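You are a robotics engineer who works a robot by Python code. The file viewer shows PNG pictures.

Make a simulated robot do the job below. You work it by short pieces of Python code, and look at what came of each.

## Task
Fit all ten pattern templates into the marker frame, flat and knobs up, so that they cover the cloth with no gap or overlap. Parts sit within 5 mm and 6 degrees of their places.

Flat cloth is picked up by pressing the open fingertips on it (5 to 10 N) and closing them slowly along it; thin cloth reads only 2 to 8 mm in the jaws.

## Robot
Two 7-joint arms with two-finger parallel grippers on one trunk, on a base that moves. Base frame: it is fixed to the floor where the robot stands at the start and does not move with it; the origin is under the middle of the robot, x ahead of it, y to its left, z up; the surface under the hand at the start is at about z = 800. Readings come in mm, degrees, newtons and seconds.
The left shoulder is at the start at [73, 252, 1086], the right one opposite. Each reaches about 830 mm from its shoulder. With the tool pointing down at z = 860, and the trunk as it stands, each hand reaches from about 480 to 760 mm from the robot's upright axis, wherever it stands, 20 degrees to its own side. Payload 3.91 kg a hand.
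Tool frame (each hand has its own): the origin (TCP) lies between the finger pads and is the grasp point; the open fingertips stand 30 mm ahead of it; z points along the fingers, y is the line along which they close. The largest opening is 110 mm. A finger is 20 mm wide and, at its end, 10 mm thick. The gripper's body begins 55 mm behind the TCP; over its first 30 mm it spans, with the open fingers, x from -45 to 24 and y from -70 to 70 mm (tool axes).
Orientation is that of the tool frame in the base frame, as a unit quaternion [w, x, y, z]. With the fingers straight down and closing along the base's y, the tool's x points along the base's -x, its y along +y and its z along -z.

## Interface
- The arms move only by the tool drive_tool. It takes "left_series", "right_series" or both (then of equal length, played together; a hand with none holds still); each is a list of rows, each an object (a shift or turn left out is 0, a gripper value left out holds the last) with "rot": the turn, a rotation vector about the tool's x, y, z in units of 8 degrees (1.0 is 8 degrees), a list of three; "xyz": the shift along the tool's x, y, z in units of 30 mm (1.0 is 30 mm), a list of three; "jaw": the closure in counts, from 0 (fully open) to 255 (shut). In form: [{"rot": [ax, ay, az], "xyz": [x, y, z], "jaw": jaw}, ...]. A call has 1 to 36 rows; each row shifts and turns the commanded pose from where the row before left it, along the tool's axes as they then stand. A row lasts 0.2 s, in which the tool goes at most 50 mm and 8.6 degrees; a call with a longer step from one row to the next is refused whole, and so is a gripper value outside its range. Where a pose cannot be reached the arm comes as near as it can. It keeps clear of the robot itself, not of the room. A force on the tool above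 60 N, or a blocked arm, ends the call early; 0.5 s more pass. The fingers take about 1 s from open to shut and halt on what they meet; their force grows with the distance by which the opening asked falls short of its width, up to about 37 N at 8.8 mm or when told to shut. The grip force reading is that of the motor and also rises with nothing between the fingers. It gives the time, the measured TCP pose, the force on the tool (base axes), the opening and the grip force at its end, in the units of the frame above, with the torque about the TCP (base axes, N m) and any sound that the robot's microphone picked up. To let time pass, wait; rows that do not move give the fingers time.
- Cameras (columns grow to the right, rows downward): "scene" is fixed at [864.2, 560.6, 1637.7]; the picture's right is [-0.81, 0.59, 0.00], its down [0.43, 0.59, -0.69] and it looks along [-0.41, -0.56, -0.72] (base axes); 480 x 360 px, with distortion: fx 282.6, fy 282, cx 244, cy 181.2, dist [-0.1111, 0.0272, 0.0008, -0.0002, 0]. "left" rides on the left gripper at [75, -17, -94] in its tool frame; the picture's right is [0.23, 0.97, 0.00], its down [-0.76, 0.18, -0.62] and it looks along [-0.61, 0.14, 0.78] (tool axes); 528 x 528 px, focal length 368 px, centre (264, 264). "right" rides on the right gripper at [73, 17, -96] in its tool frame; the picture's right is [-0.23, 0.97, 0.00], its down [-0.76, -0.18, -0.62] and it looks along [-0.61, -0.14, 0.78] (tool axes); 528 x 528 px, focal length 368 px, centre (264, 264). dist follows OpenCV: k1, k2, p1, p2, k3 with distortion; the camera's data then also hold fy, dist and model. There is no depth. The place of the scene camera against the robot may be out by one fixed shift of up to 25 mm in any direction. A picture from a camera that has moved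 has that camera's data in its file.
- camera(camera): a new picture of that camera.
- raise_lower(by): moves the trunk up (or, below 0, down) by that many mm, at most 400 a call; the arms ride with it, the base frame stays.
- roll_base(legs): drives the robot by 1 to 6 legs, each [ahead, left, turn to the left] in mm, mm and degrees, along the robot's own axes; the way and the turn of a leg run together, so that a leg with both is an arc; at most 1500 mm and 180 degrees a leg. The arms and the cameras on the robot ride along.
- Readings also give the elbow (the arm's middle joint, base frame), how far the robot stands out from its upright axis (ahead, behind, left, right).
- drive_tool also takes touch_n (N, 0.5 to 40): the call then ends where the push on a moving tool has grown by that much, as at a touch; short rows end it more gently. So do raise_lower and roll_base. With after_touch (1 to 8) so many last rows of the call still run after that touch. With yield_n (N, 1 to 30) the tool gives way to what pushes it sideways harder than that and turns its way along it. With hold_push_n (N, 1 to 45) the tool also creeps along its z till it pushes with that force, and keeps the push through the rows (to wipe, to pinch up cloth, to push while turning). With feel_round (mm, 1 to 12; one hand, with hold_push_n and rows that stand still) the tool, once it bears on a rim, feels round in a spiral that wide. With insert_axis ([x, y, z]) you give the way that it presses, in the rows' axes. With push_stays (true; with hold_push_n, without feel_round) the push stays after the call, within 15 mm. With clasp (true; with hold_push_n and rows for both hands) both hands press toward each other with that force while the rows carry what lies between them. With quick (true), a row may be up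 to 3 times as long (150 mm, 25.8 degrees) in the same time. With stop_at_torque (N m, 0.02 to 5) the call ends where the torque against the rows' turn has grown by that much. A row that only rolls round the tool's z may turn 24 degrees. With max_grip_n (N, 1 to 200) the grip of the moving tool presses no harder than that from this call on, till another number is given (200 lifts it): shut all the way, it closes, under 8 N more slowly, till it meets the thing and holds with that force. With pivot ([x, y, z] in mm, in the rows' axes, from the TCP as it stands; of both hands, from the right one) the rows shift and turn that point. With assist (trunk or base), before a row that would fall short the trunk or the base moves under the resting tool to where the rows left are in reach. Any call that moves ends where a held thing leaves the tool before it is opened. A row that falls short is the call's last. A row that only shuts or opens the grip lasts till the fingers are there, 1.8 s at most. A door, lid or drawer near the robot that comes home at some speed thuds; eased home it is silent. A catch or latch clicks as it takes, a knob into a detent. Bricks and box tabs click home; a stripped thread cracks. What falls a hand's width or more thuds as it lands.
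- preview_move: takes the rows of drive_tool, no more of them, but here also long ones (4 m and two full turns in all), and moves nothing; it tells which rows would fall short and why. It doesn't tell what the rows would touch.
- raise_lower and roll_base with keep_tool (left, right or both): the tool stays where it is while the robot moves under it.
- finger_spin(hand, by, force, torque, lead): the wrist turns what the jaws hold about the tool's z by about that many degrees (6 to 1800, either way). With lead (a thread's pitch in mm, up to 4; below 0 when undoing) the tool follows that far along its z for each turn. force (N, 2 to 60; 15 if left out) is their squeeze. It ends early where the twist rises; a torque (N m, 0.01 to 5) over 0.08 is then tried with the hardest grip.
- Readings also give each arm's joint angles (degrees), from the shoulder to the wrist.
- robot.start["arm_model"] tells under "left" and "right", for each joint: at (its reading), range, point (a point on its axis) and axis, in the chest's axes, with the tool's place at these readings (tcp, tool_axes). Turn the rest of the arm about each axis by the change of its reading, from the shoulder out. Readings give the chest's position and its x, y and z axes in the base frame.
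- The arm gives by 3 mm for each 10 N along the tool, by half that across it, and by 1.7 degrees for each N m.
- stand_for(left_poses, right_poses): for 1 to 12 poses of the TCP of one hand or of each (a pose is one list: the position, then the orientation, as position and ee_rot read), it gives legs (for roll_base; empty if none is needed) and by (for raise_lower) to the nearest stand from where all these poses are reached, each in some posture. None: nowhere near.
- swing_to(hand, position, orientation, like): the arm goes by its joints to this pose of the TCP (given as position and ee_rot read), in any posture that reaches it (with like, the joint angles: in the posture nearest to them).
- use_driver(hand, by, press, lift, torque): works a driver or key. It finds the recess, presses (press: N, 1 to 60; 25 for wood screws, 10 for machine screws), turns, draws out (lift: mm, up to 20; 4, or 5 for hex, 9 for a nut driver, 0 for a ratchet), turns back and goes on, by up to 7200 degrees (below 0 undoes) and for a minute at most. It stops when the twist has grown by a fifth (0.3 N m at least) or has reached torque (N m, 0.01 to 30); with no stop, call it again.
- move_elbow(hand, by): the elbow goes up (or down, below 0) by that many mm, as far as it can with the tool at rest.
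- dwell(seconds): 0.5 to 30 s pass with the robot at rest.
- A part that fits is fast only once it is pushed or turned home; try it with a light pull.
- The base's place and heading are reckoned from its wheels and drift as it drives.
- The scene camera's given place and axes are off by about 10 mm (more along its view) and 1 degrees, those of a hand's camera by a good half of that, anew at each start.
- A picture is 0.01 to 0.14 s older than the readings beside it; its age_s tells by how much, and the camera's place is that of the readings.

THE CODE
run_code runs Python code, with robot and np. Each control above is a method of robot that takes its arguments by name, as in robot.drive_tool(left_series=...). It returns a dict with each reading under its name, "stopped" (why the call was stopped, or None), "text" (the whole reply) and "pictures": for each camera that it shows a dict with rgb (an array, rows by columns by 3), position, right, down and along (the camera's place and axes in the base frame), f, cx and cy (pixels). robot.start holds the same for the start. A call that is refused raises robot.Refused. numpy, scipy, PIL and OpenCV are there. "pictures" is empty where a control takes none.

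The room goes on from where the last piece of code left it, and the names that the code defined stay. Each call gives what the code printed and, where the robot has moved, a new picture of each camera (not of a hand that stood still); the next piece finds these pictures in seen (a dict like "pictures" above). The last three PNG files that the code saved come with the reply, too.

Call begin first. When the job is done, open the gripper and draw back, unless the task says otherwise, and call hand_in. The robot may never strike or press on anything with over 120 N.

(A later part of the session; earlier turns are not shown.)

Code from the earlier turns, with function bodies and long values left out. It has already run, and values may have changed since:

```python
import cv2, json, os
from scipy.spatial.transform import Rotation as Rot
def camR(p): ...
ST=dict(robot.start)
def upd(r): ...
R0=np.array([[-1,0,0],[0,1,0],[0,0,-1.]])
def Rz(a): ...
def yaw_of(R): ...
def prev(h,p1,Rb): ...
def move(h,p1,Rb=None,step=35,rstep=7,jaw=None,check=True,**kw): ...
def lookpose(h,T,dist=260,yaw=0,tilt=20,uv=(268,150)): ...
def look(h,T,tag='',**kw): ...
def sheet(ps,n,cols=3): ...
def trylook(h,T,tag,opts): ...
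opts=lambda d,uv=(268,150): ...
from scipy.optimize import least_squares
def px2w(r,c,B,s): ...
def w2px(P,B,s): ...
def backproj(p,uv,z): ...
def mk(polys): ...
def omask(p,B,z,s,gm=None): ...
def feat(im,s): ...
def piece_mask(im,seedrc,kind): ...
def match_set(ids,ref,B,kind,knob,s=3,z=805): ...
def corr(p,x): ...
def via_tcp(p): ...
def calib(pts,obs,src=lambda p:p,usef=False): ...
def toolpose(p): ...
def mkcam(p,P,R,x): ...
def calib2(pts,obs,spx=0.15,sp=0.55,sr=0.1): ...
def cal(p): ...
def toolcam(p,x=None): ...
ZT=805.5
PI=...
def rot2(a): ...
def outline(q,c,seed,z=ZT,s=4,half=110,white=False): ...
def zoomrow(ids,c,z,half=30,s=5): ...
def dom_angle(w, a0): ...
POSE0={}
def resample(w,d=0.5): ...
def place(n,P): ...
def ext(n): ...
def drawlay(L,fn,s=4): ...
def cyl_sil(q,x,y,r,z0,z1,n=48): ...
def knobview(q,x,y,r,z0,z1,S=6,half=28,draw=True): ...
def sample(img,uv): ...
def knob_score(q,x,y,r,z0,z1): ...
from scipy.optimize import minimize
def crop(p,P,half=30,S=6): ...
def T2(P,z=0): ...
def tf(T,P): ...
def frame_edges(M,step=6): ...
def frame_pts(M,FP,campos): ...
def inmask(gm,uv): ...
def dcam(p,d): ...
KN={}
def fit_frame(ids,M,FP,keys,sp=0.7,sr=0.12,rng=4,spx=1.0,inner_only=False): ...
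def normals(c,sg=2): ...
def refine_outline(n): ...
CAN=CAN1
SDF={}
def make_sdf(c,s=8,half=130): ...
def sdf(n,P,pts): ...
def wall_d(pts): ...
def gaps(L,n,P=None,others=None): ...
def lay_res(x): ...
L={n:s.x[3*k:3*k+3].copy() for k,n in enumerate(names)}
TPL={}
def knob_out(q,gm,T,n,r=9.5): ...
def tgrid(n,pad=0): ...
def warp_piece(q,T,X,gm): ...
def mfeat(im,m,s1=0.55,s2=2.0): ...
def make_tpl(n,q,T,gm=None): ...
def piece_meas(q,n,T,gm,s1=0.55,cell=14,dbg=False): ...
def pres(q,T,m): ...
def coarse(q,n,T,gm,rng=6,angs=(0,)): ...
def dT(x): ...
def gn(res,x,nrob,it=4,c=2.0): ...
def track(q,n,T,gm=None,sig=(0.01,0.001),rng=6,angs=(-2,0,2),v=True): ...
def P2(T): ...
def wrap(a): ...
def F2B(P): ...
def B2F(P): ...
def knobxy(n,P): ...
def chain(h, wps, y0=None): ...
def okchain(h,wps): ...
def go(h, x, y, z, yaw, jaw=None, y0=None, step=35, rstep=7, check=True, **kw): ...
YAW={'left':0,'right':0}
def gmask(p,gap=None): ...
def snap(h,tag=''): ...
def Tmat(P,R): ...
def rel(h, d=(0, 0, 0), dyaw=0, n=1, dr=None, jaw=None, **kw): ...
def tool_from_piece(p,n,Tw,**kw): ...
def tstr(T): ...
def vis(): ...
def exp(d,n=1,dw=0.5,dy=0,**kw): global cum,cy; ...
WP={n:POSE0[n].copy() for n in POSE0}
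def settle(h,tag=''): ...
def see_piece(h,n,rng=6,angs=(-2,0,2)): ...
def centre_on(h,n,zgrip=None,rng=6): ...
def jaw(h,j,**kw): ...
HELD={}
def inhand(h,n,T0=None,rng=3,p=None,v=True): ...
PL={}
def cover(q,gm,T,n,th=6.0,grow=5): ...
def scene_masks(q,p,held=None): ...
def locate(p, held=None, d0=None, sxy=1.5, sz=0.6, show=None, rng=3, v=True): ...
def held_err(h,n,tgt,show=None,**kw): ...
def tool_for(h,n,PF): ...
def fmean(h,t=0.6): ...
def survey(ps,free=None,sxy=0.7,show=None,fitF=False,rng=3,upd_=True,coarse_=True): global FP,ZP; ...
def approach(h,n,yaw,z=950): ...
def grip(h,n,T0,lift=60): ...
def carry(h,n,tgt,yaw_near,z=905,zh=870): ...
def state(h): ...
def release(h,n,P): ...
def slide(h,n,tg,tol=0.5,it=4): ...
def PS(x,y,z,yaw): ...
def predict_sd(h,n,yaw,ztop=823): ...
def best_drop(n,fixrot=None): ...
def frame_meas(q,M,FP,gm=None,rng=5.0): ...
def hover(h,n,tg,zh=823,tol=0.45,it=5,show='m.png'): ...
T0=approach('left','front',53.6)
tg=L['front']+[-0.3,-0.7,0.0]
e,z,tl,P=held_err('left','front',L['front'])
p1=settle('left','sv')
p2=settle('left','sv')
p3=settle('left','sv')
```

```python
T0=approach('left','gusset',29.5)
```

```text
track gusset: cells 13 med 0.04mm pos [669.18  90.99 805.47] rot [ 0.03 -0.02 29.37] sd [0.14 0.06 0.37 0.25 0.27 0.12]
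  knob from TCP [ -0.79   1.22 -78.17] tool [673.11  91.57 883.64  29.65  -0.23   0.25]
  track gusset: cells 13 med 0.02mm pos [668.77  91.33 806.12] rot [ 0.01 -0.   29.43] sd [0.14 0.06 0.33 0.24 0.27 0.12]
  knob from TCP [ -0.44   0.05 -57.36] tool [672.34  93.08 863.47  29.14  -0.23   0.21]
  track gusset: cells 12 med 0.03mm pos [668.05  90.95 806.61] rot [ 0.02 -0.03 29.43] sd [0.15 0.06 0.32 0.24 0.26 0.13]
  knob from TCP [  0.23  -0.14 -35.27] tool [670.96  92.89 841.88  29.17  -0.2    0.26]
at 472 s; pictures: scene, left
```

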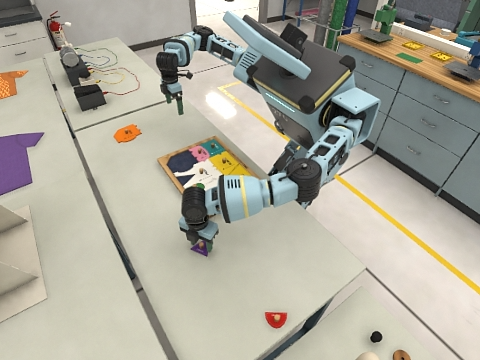

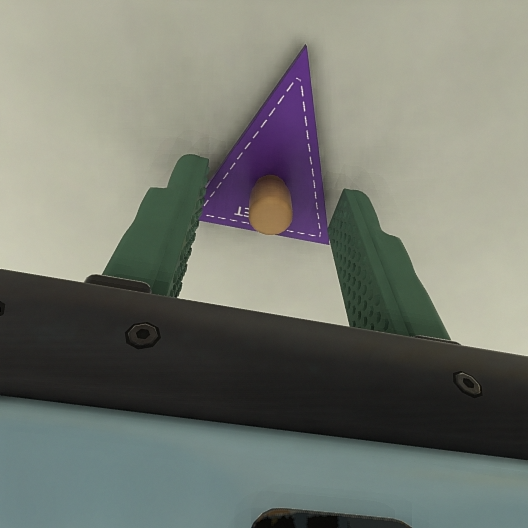

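```python
INSIG=(0.05,0.08)
def inhand(h,n,T0=None,rng=2,p=None,v=True):
    if p is None: p=settle(h,'held '+n)
    q=toolcam(p); T=track(q,n,HELD[h] if T0 is None else T0,gmask(p,16),sig=INSIG,rng=0,angs=(0,),v=v); HELD[h]=T
    Tb=Tmat(np.zeros(3),R0)@T
    if v: print('  in hand',np.round(Tb[:3,3],2),'rot zyx',np.round(Rot.from_matrix(Tb[:3,:3]).as_euler('ZYX',degrees=True),2),'gap',ST[h+'_finger_gap'],'grip',ST[h+'_grasp_force'],'F',ST.get(h+'_mean force'))
    return p
print(np.round((Tmat(np.zeros(3),R0)@T0)[:3,3],2))
grip('left','gusset',T0)
tg=L['gusset']+[0.0,0.83,0.15]
carry('left','gusset',tg,0,zh=874)
e,z,tl,P=hover('left','gusset',tg,zh=822,tol=0.5)
```

```text
[ -3.67  -0.36 -35.25]
  track gusset: cells 6 med 0.04mm pos [ 3.82  0.17 35.25] rot [179.88  -0.31 179.71] sd [0.07 0.11 0.05 0.08 0.08 0.29]
  in hand [ -3.82   0.17 -35.25] rot zyx [ 0.29  0.31 -0.12] gap 14.5 grip 23.9 F [0.22, 0.42, -0.19]
  track gusset: cells 6 med 0.04mm pos [ 3.82  0.17 35.25] rot [179.88  -0.31 179.7 ] sd [0.07 0.11 0.05 0.08 0.08 0.29]
  in hand [ -3.82   0.17 -35.25] rot zyx [ 0.3   0.31 -0.12] gap 14.5 grip 23.8 F [0.08, 0.12, -0.21]
  locate: inner 14 outer 15 {'back': 11, 'pocket': 17, 'front': 30} d [ 1.85 -0.83 -0.2  -0.11  0.05  0.04] sd [0.12 0.1  0.14 0.07 0.09 0.04] med 0.18
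  gusset err [ 1.36 -0.65  0.18] top z 837.85 tilt [-0.31  0.61] F [-0.02, -0.17, 0.38]
  locate: inner 10 outer 14 {'back': 6, 'pocket': 16, 'front': 29} d [ 1.14 -0.43 -0.51 -0.11  0.04 -0.06] sd [0.11 0.09 0.13 0.07 0.09 0.05] med 0.17
  gusset err [-0.21 -0.78 -0.31] top z 820.84 tilt [-0.22 -0.04] F [-0.33, 0.09, 0.0]
  locate: inner 11 outer 14 {'back': 6, 'pocket': 16, 'front': 28} d [ 2.24 -0.87 -0.03 -0.08  0.04 -0.08] sd [0.11 0.09 0.13 0.07 0.09 0.05] med 0.18
  gusset err [-0.32  0.77  0.19] top z 821.84 tilt [ 0.2  -0.39] F [-0.17, 0.5, -0.2]
  locate: inner 10 outer 15 {'back': 6, 'pocket': 16, 'front': 29} d [ 1.65 -0.68 -0.5  -0.11  0.04 -0.08] sd [0.1  0.09 0.13 0.07 0.09 0.05] med 0.16
  gusset err [ 0.35 -0.04  0.21] top z 821.7 tilt [-0.21 -0.04] F [-0.23, 0.12, -0.23]
  hover off nominal [0.35 0.79 0.36] {'wall': -0.08, 'front': 1.08}
at 485 s; pictures: scene, left, m.png
```

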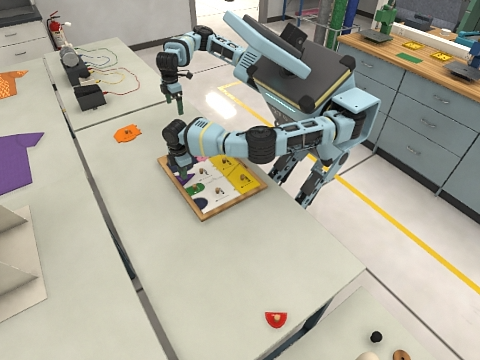

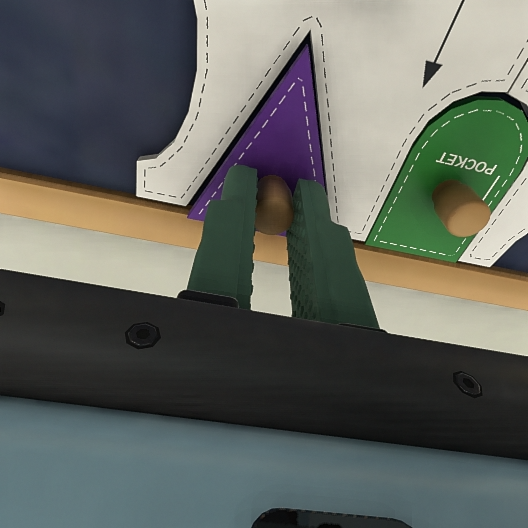

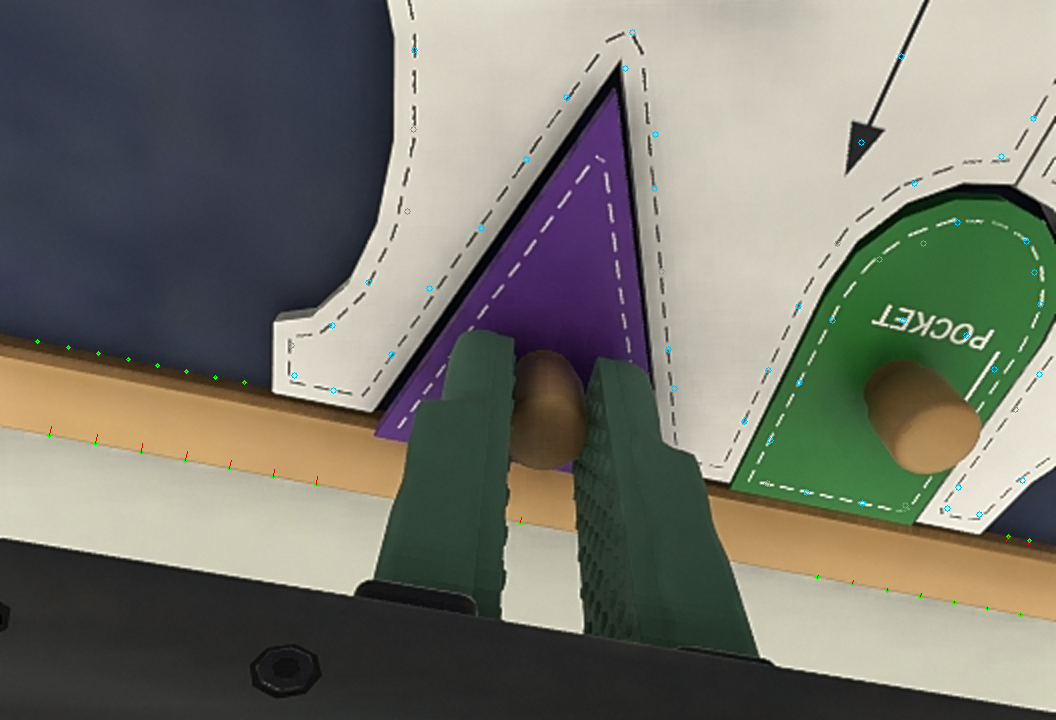

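```python
r=rel('left',(0,0,-7),n=10,touch_n=4)
e,z,tl,P=held_err('left','gusset',L['gusset']); state('left')
```

```text
locate: inner 10 outer 15 {'back': 5, 'pocket': 16, 'front': 28} d [ 1.07 -1.27  0.49 -0.15  0.06 -0.01] sd [0.1  0.08 0.13 0.07 0.09 0.05] med 0.16
  gusset err [0.44 0.78 0.31] top z 815.44 tilt [-0.01  0.29] F [-0.34, -0.31, 1.59]
   F [-0.65 -0.42  1.58] M [-0.07, -0.03, -0.03]
at 489 s; pictures: scene, left
```

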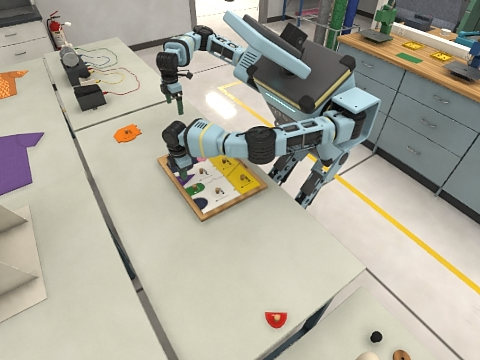

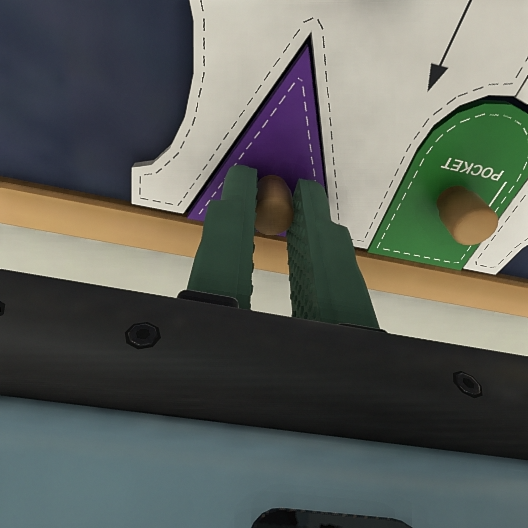

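```python
release('left','gusset',P)
go('left',540,-150,950,10,jaw=0); p1=settle('left','sv')
go('left',570,-80,950,120); p2=settle('left','sv')
qs=survey([p1,p2],free=['gusset','back','pocket'],fitF=True)
tgFa=best_drop('facing')
T0=approach('left','facing',52.2)
```

```text
gusset off nominal [0.46 1.04 0.24] sd [0.09 0.09 0.19]
   back off nominal [-0.63  0.68 -0.29] sd [0.05 0.06 0.03]
   pocket off nominal [ 0.45  0.62 -0.07] sd [0.06 0.06 0.1 ]
   FP [ 470.14 -199.22   -0.35] [0.53 0.53 0.11] ZP 815.51 med 0.18
    pic 160 42 {'back': 45, 'pocket': 18, 'front': 37, 'gusset': 11} [ 0.34 -0.24  0.39 -0.21 -0.06 -0.05]
    pic 161 40 {'slvB': 25, 'back': 58, 'pocket': 15, 'slvA': 8, 'front': 23} [-0.34  0.24 -1.04  0.    0.14  0.02]
   gaps gusset {'wall': -0.13, 'front': 1.06}
   gaps back {'wall': -0.19, 'slvB': 0.81, 'pocket': 0.32, 'slvA': 1.24, 'front': 0.44}
   gaps pocket {'wall': 0.12, 'back': 0.37, 'front': 0.39}
  drop facing [-0.39  0.27  0.  ] {'wall': 0.65, 'back': 0.49}
  track facing: cells 12 med 0.02mm pos [617.49 411.8  804.87] rot [  -0.      0.01 -128.12] sd [0.13 0.06 0.41 0.28 0.28 0.15]
  knob from TCP [ -2.07  -1.31 -79.19] tool [621.42 415.55 884.06  52.44   0.19   0.25]
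  track facing: cells 12 med 0.02mm pos [617.51 411.83 805.46] rot [  -0.01    0.09 -128.18] sd [0.14 0.06 0.36 0.28 0.28 0.16]
  knob from TCP [  0.12  -0.1  -57.93] tool [619.26 414.37 863.39  52.39   0.18   0.29]
  track facing: cells 12 med 0.01mm pos [618.39 413.32 805.24] rot [   0.02    0.07 -128.03] sd [0.14 0.07 0.32 0.27 0.27 0.17]
  knob from TCP [ -0.82  -0.12 -34.34] tool [621.07 415.88 839.58  52.     0.15   0.19]
at 506 s; pictures: scene, left
```

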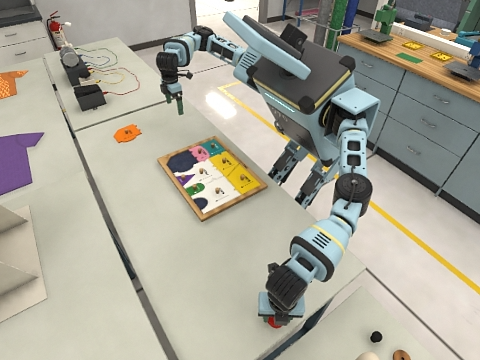

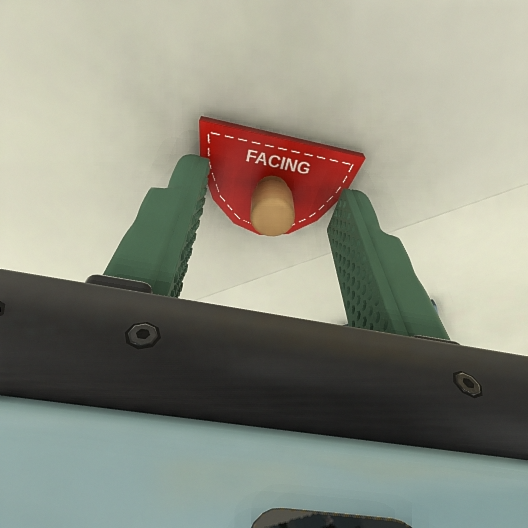

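```python
print(np.round((Tmat(np.zeros(3),R0)@T0)[:3,3],2))
grip('left','facing',T0)
tg=L['facing']+[0.0,0.27,-0.25]
carry('left','facing',tg,180,zh=873)
e,z,tl,P=hover('left','facing',tg,zh=822,tol=0.42)
```

```text
[ -3.7    0.39 -34.34]
  track facing: cells 10 med 0.02mm pos [ 3.85  0.33 34.34] rot [-179.76    0.06    0.02] sd [0.05 0.06 0.05 0.08 0.08 0.16]
  in hand [ -3.85   0.33 -34.34] rot zyx [179.98  -0.06   0.24] gap 14.6 grip 19.8 F [0.17, 0.34, 0.06]
  track facing: cells 10 med 0.02mm pos [ 3.85  0.33 34.34] rot [-179.76    0.06    0.02] sd [0.05 0.06 0.05 0.08 0.08 0.16]
  in hand [ -3.85   0.33 -34.34] rot zyx [179.98  -0.06   0.24] gap 14.6 grip 20.0 F [0.12, 0.11, -0.38]
  locate: inner 10 outer 12 {'back': 15, 'pocket': 14, 'front': 21, 'gusset': 5} d [-1.   -0.73 -0.45  0.05 -0.01  0.15] sd [0.1  0.1  0.12 0.06 0.09 0.04] med 0.17
  facing err [-0.25 -1.17  0.15] top z 837.0 tilt [ 0.04 -0.43] F [0.04, 0.41, -0.45]
  locate: inner 0 outer 10 {'back': 15, 'pocket': 14, 'front': 16, 'gusset': 1} d [-0.29  0.21 -0.24  0.04  0.01  0.15] sd [0.11 0.09 0.12 0.06 0.09 0.05] med 0.16
  facing err [-0.03 -0.09  0.1 ] top z 822.07 tilt [0.34 0.06] F [0.22, -0.15, -0.15]
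  locate: inner 0 outer 10 {'back': 15, 'pocket': 14, 'front': 16, 'gusset': 1} d [ 0.32 -1.22 -0.68  0.08 -0.04  0.11] sd [0.11 0.09 0.12 0.06 0.09 0.05] med 0.16
  facing err [-0.44  0.17  0.11] top z 821.17 tilt [-0.07  0.37] F [-0.51, -0.54, -0.23]
  locate: inner 0 outer 10 {'back': 14, 'pocket': 14, 'front': 17, 'gusset': 1} d [-1.28 -1.01 -0.82  0.04  0.03  0.06] sd [0.11 0.09 0.12 0.06 0.09 0.05] med 0.16
  facing err [-0.37  0.24  0.12] top z 822.31 tilt [-0.37 -0.1 ] F [0.22, -0.23, -0.03]
  locate: inner 0 outer 10 {'back': 14, 'pocket': 13, 'front': 16, 'gusset': 1} d [-0.83 -0.96 -0.63  0.03 -0.02  0.1 ] sd [0.11 0.1  0.12 0.06 0.09 0.05] med 0.16
  facing err [ 0.5  -0.47  0.11] top z 822.25 tilt [ 0.05 -0.35] F [0.43, -0.22, -0.28]
  locate: inner 0 outer 10 {'back': 14, 'pocket': 13, 'front': 16, 'gusset': 1} d [-0.68 -0.28 -0.44  0.07 -0.01  0.11] sd [0.11 0.1  0.12 0.06 0.09 0.05] med 0.17
  facing err [ 0.42 -0.43  0.1 ] top z 822.14 tilt [0.32 0.06] F [-0.25, 0.12, 0.08]
  hover off nominal [ 0.42 -0.16 -0.15] {'wall': -0.23, 'back': 0.22}
at 522 s; pictures: scene, left, m.png
```

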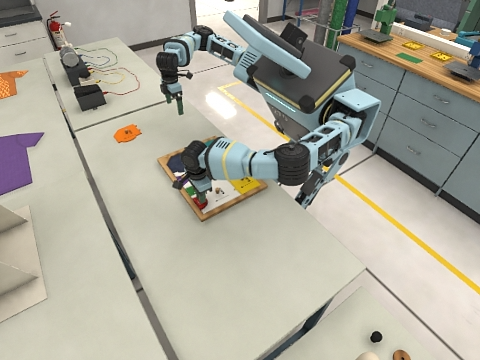

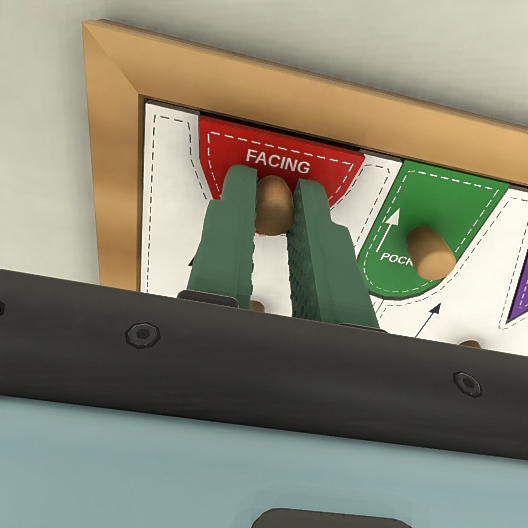

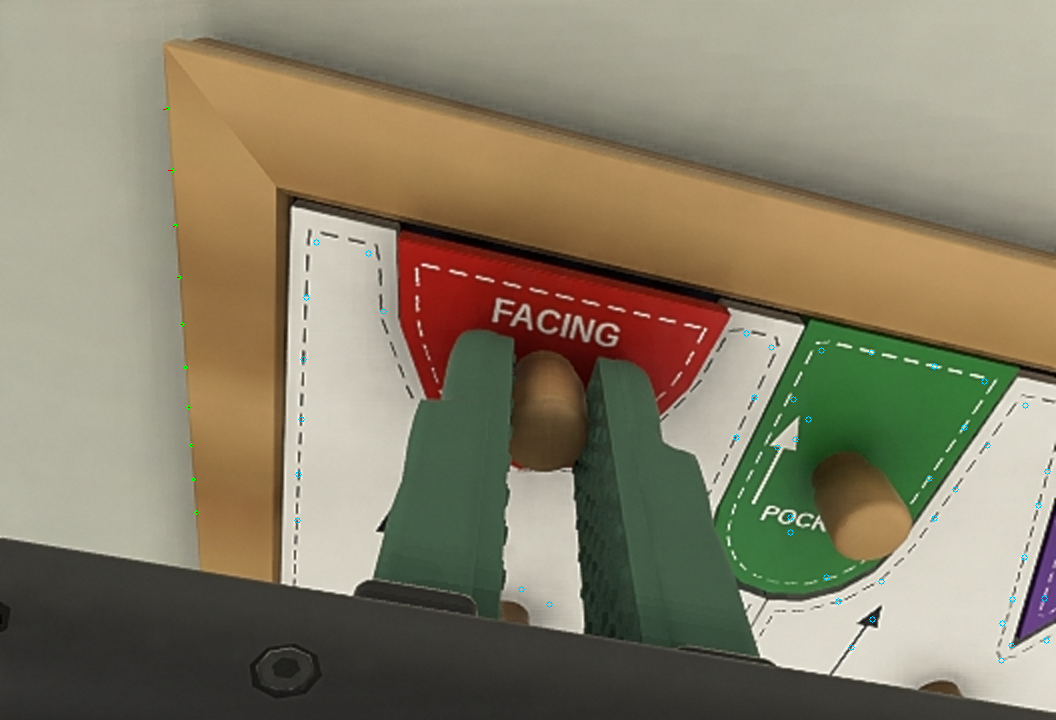

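```python
rel('left',(-0.75,0.55,0),touch_n=4)
e,z,tl,P=held_err('left','facing',L['facing'])
g={m:float(round(float(d.min()),2)) for m,d in gaps(PL,'facing',P).items() if d.min()<4}; print(g)
if g['back']>0.15 and g['wall']>-0.4:
    r=rel('left',(0,0,-7),n=10,touch_n=4)
    e,z,tl,P=held_err('left','facing',L['facing']); state('left')
```

```text
locate: inner 0 outer 10 {'back': 15, 'pocket': 14, 'front': 16, 'gusset': 1} d [ 0.33 -1.46 -0.68  0.07 -0.01  0.16] sd [0.11 0.09 0.12 0.06 0.09 0.05] med 0.18
  facing err [-0.39  0.44 -0.15] top z 822.14 tilt [0.32 0.03] F [0.31, -0.21, -0.07]
{'wall': 0.58, 'back': 0.43}
  locate: inner 0 outer 10 {'back': 15, 'pocket': 15, 'front': 13} d [-0.42 -1.72 -0.75  0.09  0.02  0.06] sd [0.1  0.09 0.12 0.06 0.09 0.05] med 0.22
  facing err [-1.1   0.89 -0.19] top z 815.38 tilt [0.33 0.02] F [0.43, -0.09, -0.03]
   F [-0.19 -0.01  0.05] M [0.0, 0.01, 0.01]
at 528 s; pictures: scene, left
```

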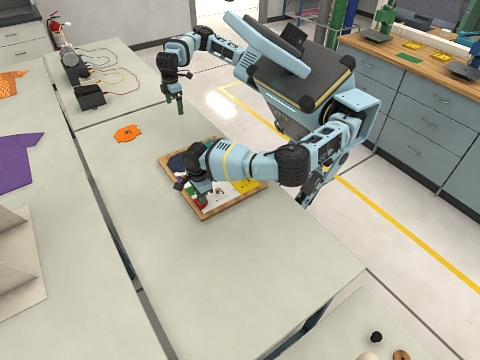

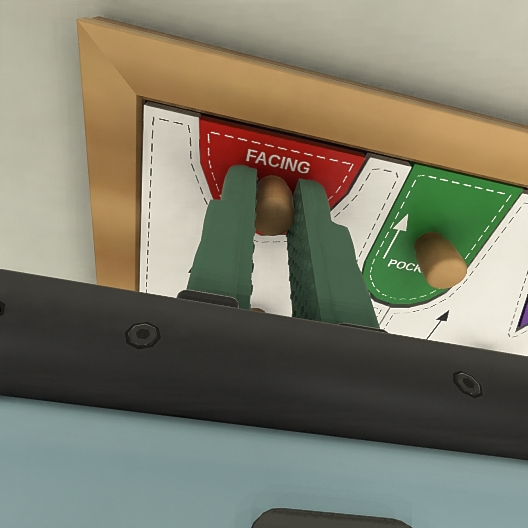

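```python
release('left','facing',P)
go('left',570,-90,950,160,jaw=0); p1=settle('left','sv')
go('left',500,-90,960,30); p2=settle('left','sv')
qs=survey([p1,p2],free=['facing','back','pocket'],fitF=True,show='m.png')
go('left',430,80,980,20)
a=knobxy('hood',WP['hood']); b=knobxy('hood',F2B(L['hood']))
print(ST['right_position'],ST['right_joint angles'],ST['chest position'],ST['trunk travel left (down, up)'])
for z0 in (920,890,870):
    print(z0,robot.preview_move(right_series=chain('right',[(*a,z0,5),(*a,840,5),(*a,z0,5),(*b,900,0),(*b,848,0)]))['text'])
```

```text
facing off nominal [-0.68  1.24 -0.11] sd [0.07 0.08 0.15]
   back off nominal [-0.67  0.87 -0.23] sd [0.05 0.05 0.03]
   pocket off nominal [ 0.48  0.7  -0.04] sd [0.05 0.05 0.09]
   FP [ 469.47 -198.94   -0.37] [0.54 0.52 0.11] ZP 815.37 med 0.24
    pic 175 15 {'slvB': 16, 'collar': 3, 'back': 59, 'pocket': 19, 'slvA': 16, 'front': 41, 'gusset': 11, 'facing': 13} [-0.5  -0.76 -0.25 -0.02 -0.07 -0.01]
    pic 176 38 {'slvB': 15, 'back': 55, 'pocket': 18, 'front': 18, 'gusset': 9, 'facing': 10} [ 0.5   0.76 -0.67 -0.23  0.08  0.05]
   gaps facing {'wall': 0.89, 'back': -0.1}
   gaps back {'wall': -0.32, 'slvB': 0.85, 'pocket': 0.5, 'slvA': 1.26, 'front': 0.48, 'facing': -0.1}
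   gaps pocket {'wall': 0.09, 'back': 0.56, 'front': 0.47}
[452.7, -517.7, 979.6] [-20.2, 111.2, 56.9, 112.4, 103.7, -89.0, 39.0] [57.5, -136.3, 1100.2] [-350.0, 164.0]
920 right hand would fall short: row 2, 3, 4 (row 2: joint 2 at its end (1 is at the shoulder); short by 9.0 mm and 0.0 degrees; another posture of the arm reaches the last pose; with assist the robot looks for a place from which the rows are in reach)
890 right hand would fall short: row 2, 3, 4 (row 2: joint 2 at its end (1 is at the shoulder); short by 9.0 mm and 0.0 degrees; another posture of the arm reaches the last pose; with assist the robot looks for a place from which the rows are in reach)
870 right hand would fall short: row 2, 3, 4 (row 2: joint 2 at its end (1 is at the shoulder); short by 11.0 mm and 0.0 degrees; another posture of the arm reaches the last pose; with assist the robot looks for a place from which the rows are in reach)
at 538 s; pictures: scene, left, m.png
```

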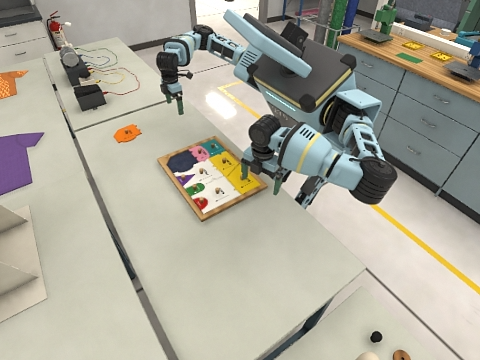

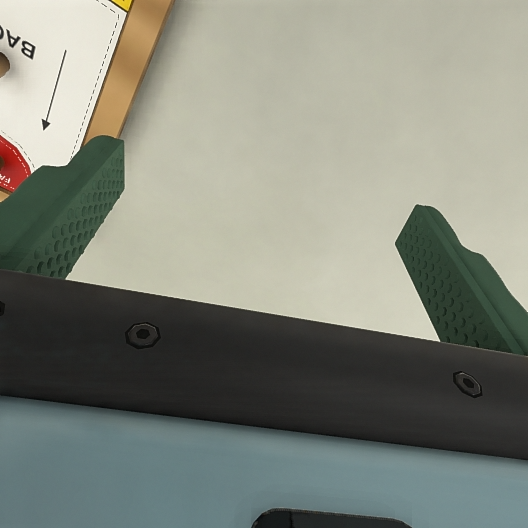

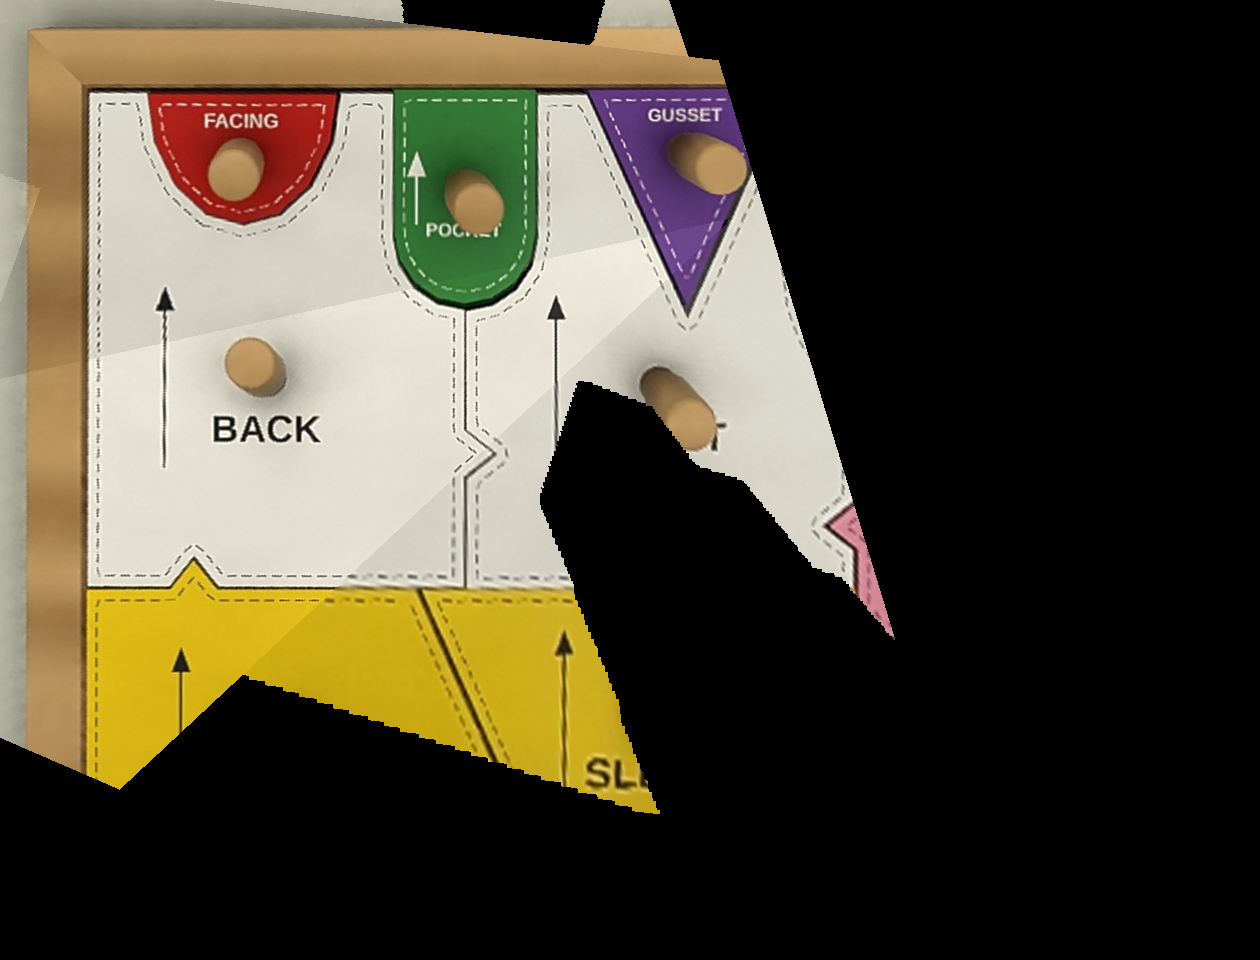

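```python
r=upd(robot.roll_base(legs=[[0,0,8]])); print(r['stopped'],r['robot x, y, heading'],r['left_position'],r['right_position'])
YAW['left']+=8; YAW['right']+=8
go('right',480,-310,970,0); p1=settle('right','sv')
q,d,sd=locate(p1,sxy=6,rng=7,show='m.png')
print(okchain('right',[(*a,920,5),(*a,840,5),(*a,900,5),(*b,900,0),(*b,848,0)]))
```

```text
None [1.0, -138.0, 7.9] [396.4, 136.1, 979.9] [500.5, -452.5, 980.8]
  locate: inner 31 outer 42 {'yoke': 4, 'collar': 30, 'pocket': 6, 'slvA': 3, 'front': 51, 'gusset': 8} d [-0.76 -0.25  1.21 -0.03 -0.16 -0.23] sd [0.16 0.16 0.12 0.05 0.06 0.02] med 0.13
ok
at 541 s; pictures: scene, right, left, m.png
```

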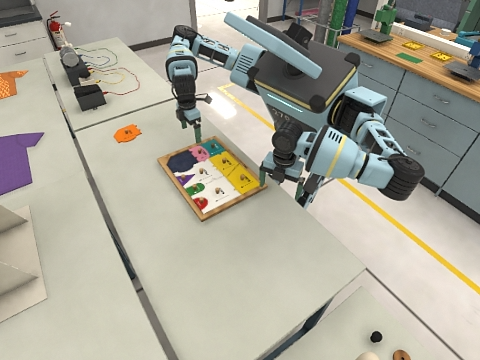

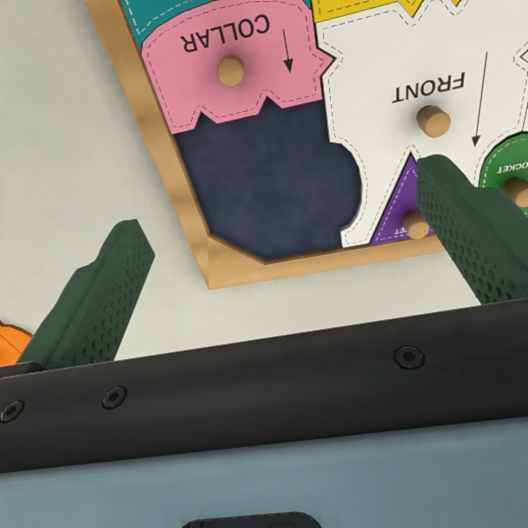

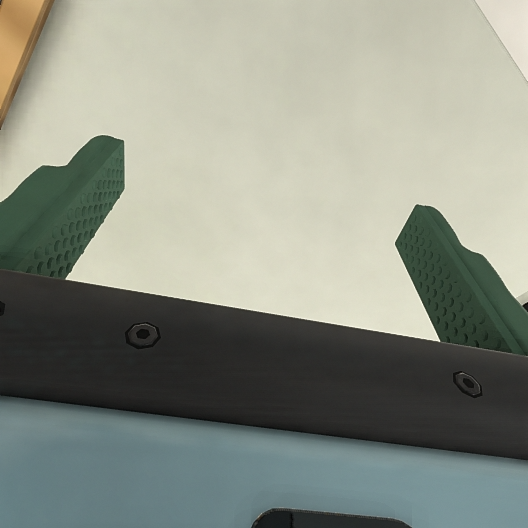

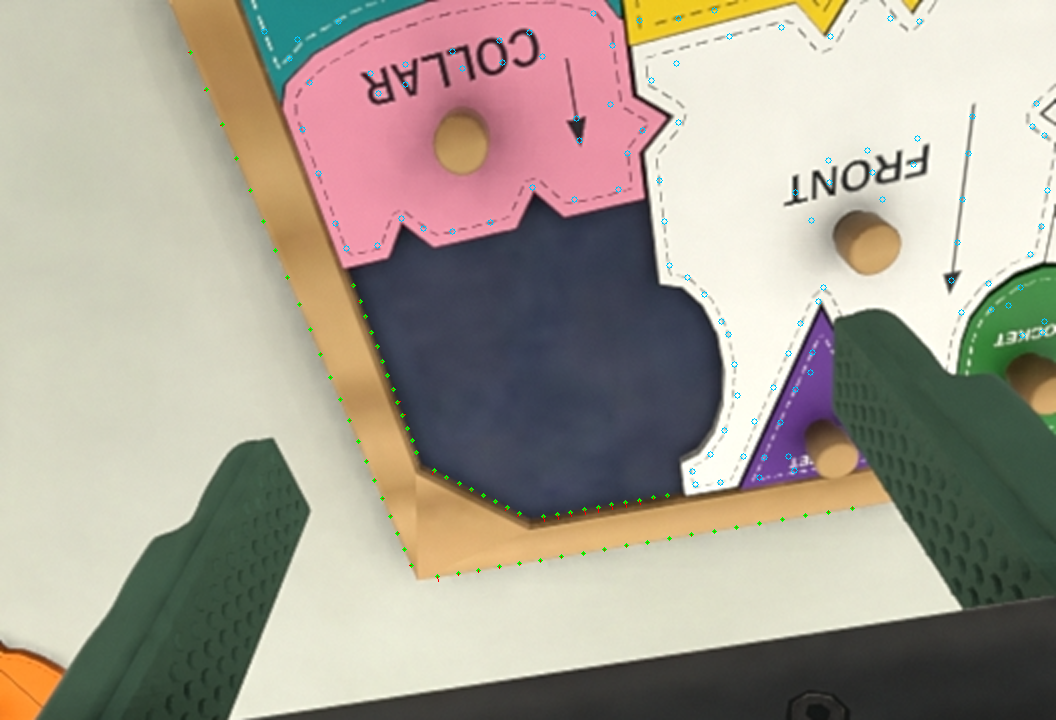

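```python
ps=[p1]
go('right',540,-320,950,80); ps.append(settle('right','sv'))
go('right',530,-310,950,-80); ps.append(settle('right','sv'))
qs=survey(ps,free=['collar','front','gusset','slvA','yoke'],fitF=True,show='m.png')
go('right',520,-520,980,-90)
ph=trylook('right',(*WP['hood'][:2],805),'hood',[dict(dist=d,tilt=t,yaw=y,uv=(268,140)) for d,t,y in [(250,20,-130),(250,15,-130),(250,20,-110),(250,12,-110),(250,15,-90),(250,8,-90)]])
YAW['right']=-110
print(ph['id'],cal(ph)['position'])
```

```text
collar off nominal [-1.33 -0.83 -0.1 ] sd [0.12 0.1  0.07]
   front off nominal [-1.45  0.63  0.17] sd [0.07 0.07 0.05]
   gusset off nominal [0.37 1.11 0.46] sd [0.1  0.09 0.18]
   slvA off nominal [-1.09 -0.16  0.2 ] sd [0.21 0.17 0.2 ]
   yoke off nominal [-1.27 -1.22 -0.05] sd [0.13 0.15 0.08]
   FP [ 469.84 -198.49   -0.16] [0.46 0.43 0.1 ] ZP 815.52 med 0.14
    pic 177 73 {'yoke': 4, 'collar': 30, 'pocket': 6, 'slvA': 3, 'front': 51, 'gusset': 8} [-0.18  0.14  1.34  0.01 -0.19 -0.03]
    pic 178 51 {'yoke': 7, 'collar': 23, 'back': 4, 'pocket': 5, 'slvA': 4, 'front': 56, 'gusset': 11} [-0.21  0.21 -0.01  0.1  -0.06  0.07]
    pic 179 65 {'yoke': 32, 'collar': 29, 'slvA': 7, 'front': 20} [ 0.4  -0.35  0.86  0.04 -0.   -0.04]
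   gaps collar {'wall': -0.45, 'yoke': -0.31, 'slvA': 1.46, 'front': 1.44}
   gaps front {'wall': 1.54, 'collar': 1.44, 'back': 0.43, 'pocket': 0.44, 'slvA': -0.09, 'gusset': 0.94}
   gaps gusset {'wall': -0.14, 'front': 0.92}
   gaps slvA {'wall': -0.62, 'slvB': 1.83, 'yoke': 1.07, 'collar': 1.42, 'back': 1.28, 'front': -0.13}
   gaps yoke {'wall': -0.76, 'collar': -0.27, 'slvA': 1.1}
180 [ 666.72792322 -691.16749424 1063.35693147]
at 554 s; pictures: scene, right, m.png
```

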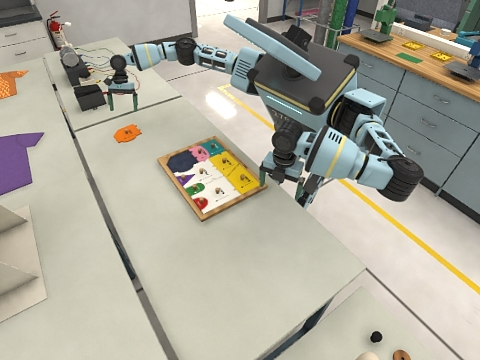

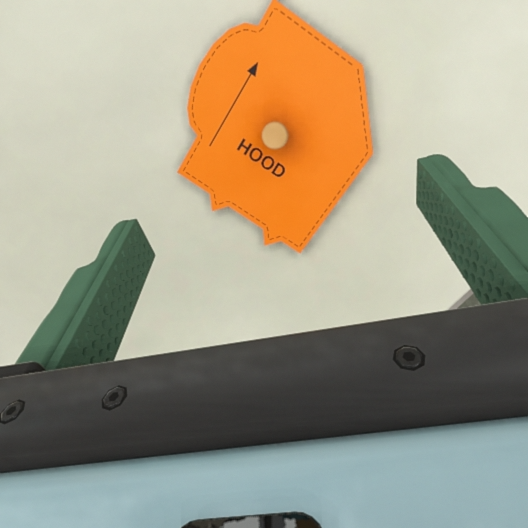

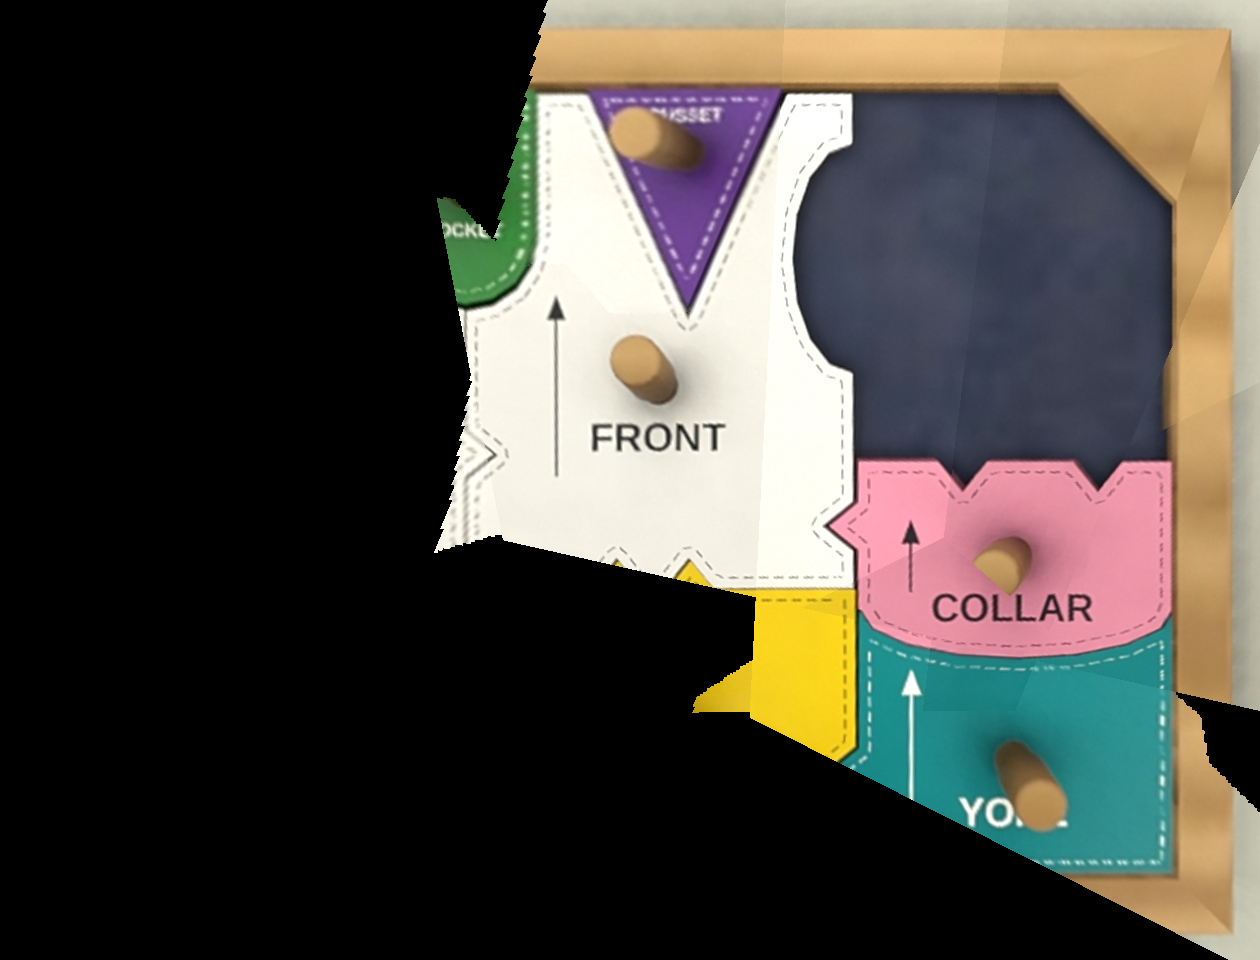

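```python
up=-camR(ph)[:,1]; up[2]=0; up/=np.linalg.norm(up)
rel('right',up*14,n=2); ph=settle('right','hood'); q=cal(ph)
T=track(q,'hood',T2(WP['hood'],ZT),gmask(ph),sig=(0.01,0.001))
w,im,B=outline(q,T[:2,3],tf(T,[-35,-30,0])[:2])
a_=dom_angle(w,P2(T)[2]); M_=cv2.moments(w.astype(np.float32)); c_=np.array([M_['m10'],M_['m01']])/M_['m00']
OLDH=(CAN['hood'],POSE0['hood'].copy(),L['hood'].copy(),KN['hood'].copy(),TPL['hood'])
POSE0['hood']=np.r_[c_,a_]; WP['hood']=POSE0['hood'].copy(); PI['hood']=(ph['id'],c_)
CAN['hood']=resample((w-c_)@rot2(-a_).T); CAN['hood'],off=refine_outline('hood'); print(np.round(POSE0['hood'],2),np.percentile(off,[10,50,90]),np.ptp(CAN['hood'],axis=0))
SDF['hood']=make_sdf(CAN['hood'])
s=minimize(lambda v:-knob_score(q,v[0],v[1],8,ZT+7,ZT+22),c_,method='Nelder-Mead',options=dict(initial_simplex=c_+np.array([[0,0],[.5,0],[0,.5]])))
KN['hood']=rot2(-a_)@(s.x-c_); print('knob',KN['hood'])
make_tpl('hood',q,T2(POSE0['hood'],ZT),gmask(ph))
f=lambda P: np.min(list(gaps(L,'hood',P).values()),0)[::3]-0.73
s=least_squares(f,L['hood'],loss='soft_l1',f_scale=0.3,jac=lambda x:np.stack([(f(x+0.05*e)-f(x-0.05*e))/0.1 for e in np.eye(3)],1)); L['hood']=s.x
print(L['hood'],{m:(round(float(d.min()),2),round(float(np.median(d[d<3])),2)) for m,d in gaps(L,'hood').items() if d.min()<2})
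tgH=best_drop('hood')
D=dict(PL); D['hood']=tgH; drawlay(D,'lay.png',4)
for yp in (90,45,0,-45,-90,-135): print(yp,predict_sd('right','hood',yp))
```

```text
track hood: cells 46 med 0.04mm pos [ 662.18 -678.54  805.5 ] rot [0.   0.   4.37] sd [0.03 0.03 0.01 0.   0.   0.04]
[ 662.92 -678.84    4.32] [0.3 0.4 0.5] [129.54206419 123.96240704]
knob [-0.22815355  0.06010769]
[  66.01291316 -120.20262157   -0.09819337] {'wall': (0.68, 0.99), 'front': (0.57, 0.89), 'collar': (0.73, 1.04)}
  drop hood [-0.34  0.16  0.  ] {'wall': 0.88, 'collar': 0.65, 'front': 0.76}
90 (array([0.16861548, 0.25448492, 0.08134742]), 35)
45 (array([0.13254885, 0.18978065, 0.08729077]), 32)
0 (array([0.11701403, 0.12162506, 0.05930682]), 46)
-45 (array([0.12463084, 0.11073092, 0.07038538]), 46)
-90 (array([0.12863039, 0.10434794, 0.05263727]), 52)
-135 (array([0.16197492, 0.13118572, 0.05499551]), 52)
at 555 s; pictures: scene, right, lay.png
```

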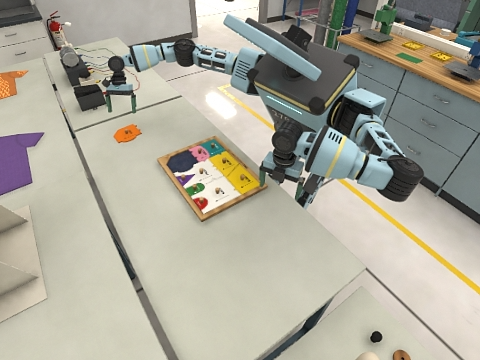

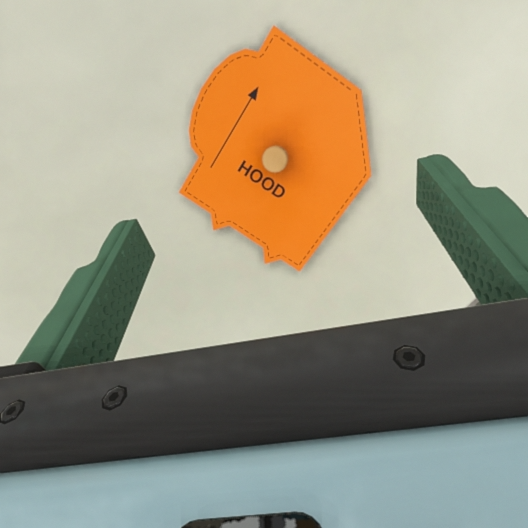

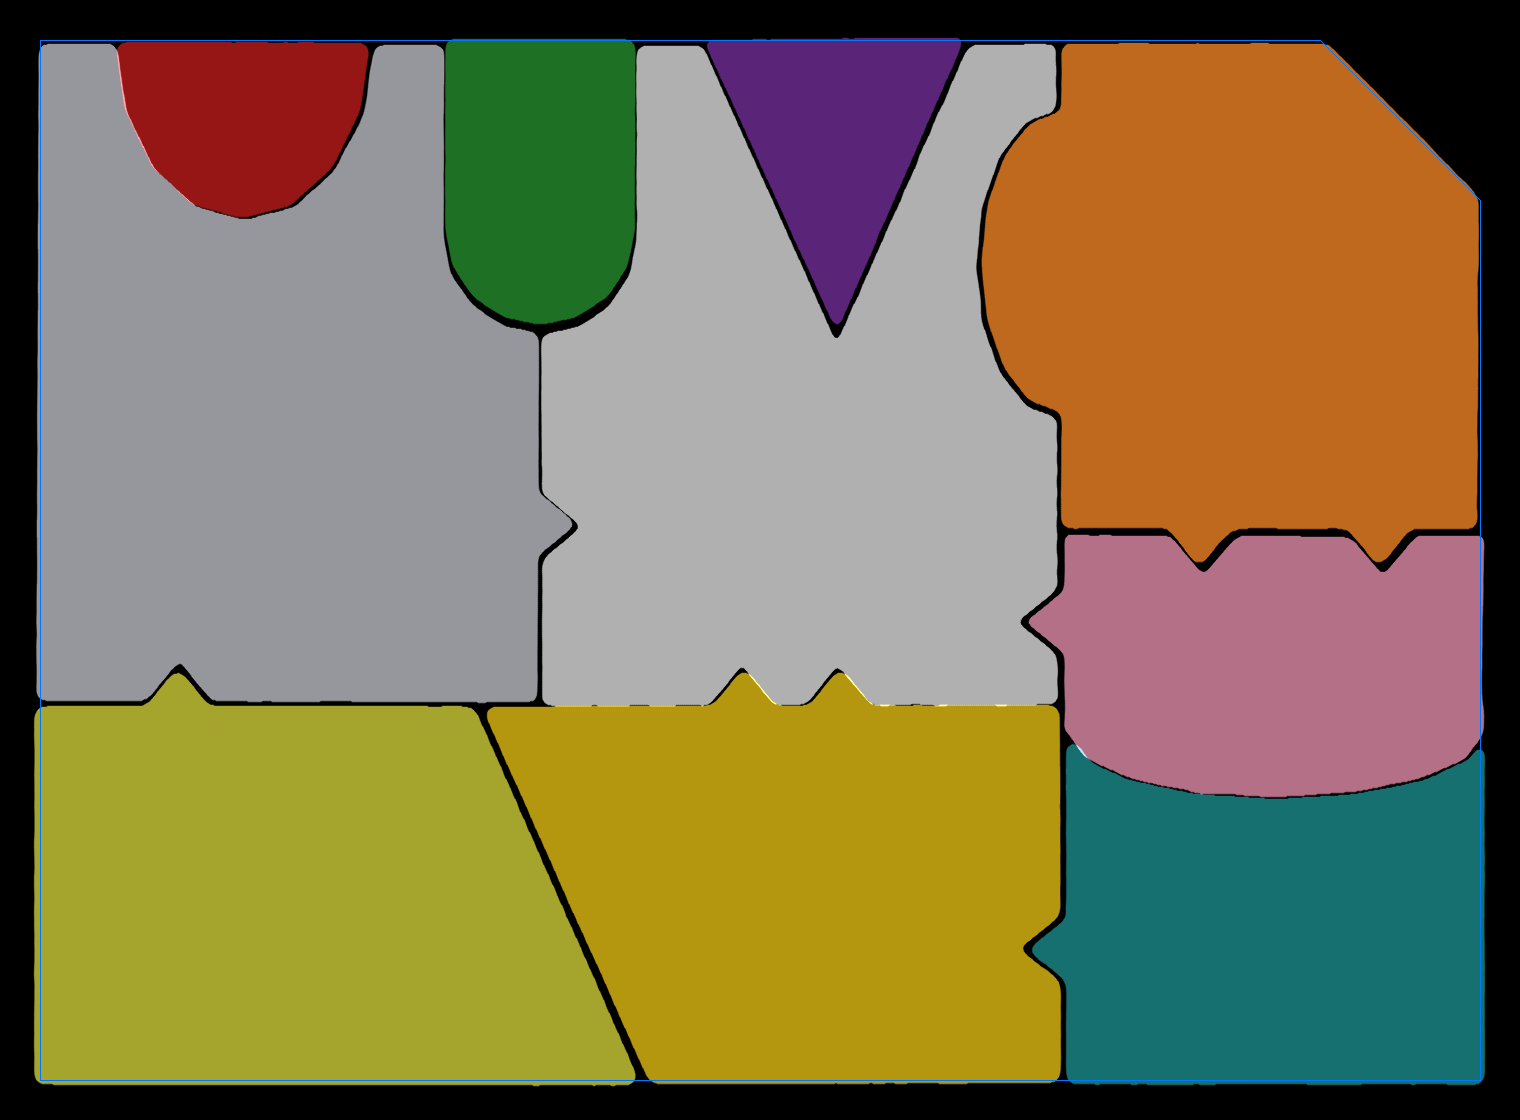

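```python
go('right',600,-640,960,-60)
T0=approach('right','hood',-10.5,z=920)
```

```text
track hood: cells 39 med 0.01mm pos [ 662.08 -679.6   804.45] rot [0.06 0.11 4.29] sd [0.05 0.04 0.13 0.13 0.11 0.05]
  knob from TCP [ -0.39   0.41 -80.29] tool [ 662.24 -679.97  884.74  -10.62   -0.29   -0.18]
  track hood: cells 39 med 0.01mm pos [ 661.32 -679.77  805.53] rot [0.06 0.12 4.31] sd [0.05 0.04 0.11 0.12 0.09 0.05]
  knob from TCP [  0.51  -0.04 -58.39] tool [ 660.58 -679.69  863.92  -10.61   -0.27   -0.15]
  track hood: cells 35 med 0.01mm pos [ 662.05 -679.76  805.75] rot [0.07 0.16 4.29] sd [0.05 0.04 0.11 0.12 0.08 0.05]
  knob from TCP [  0.09  -0.72 -33.93] tool [ 661.73 -678.99  839.68  -10.62   -0.21   -0.14]
at 564 s; pictures: scene, right
```

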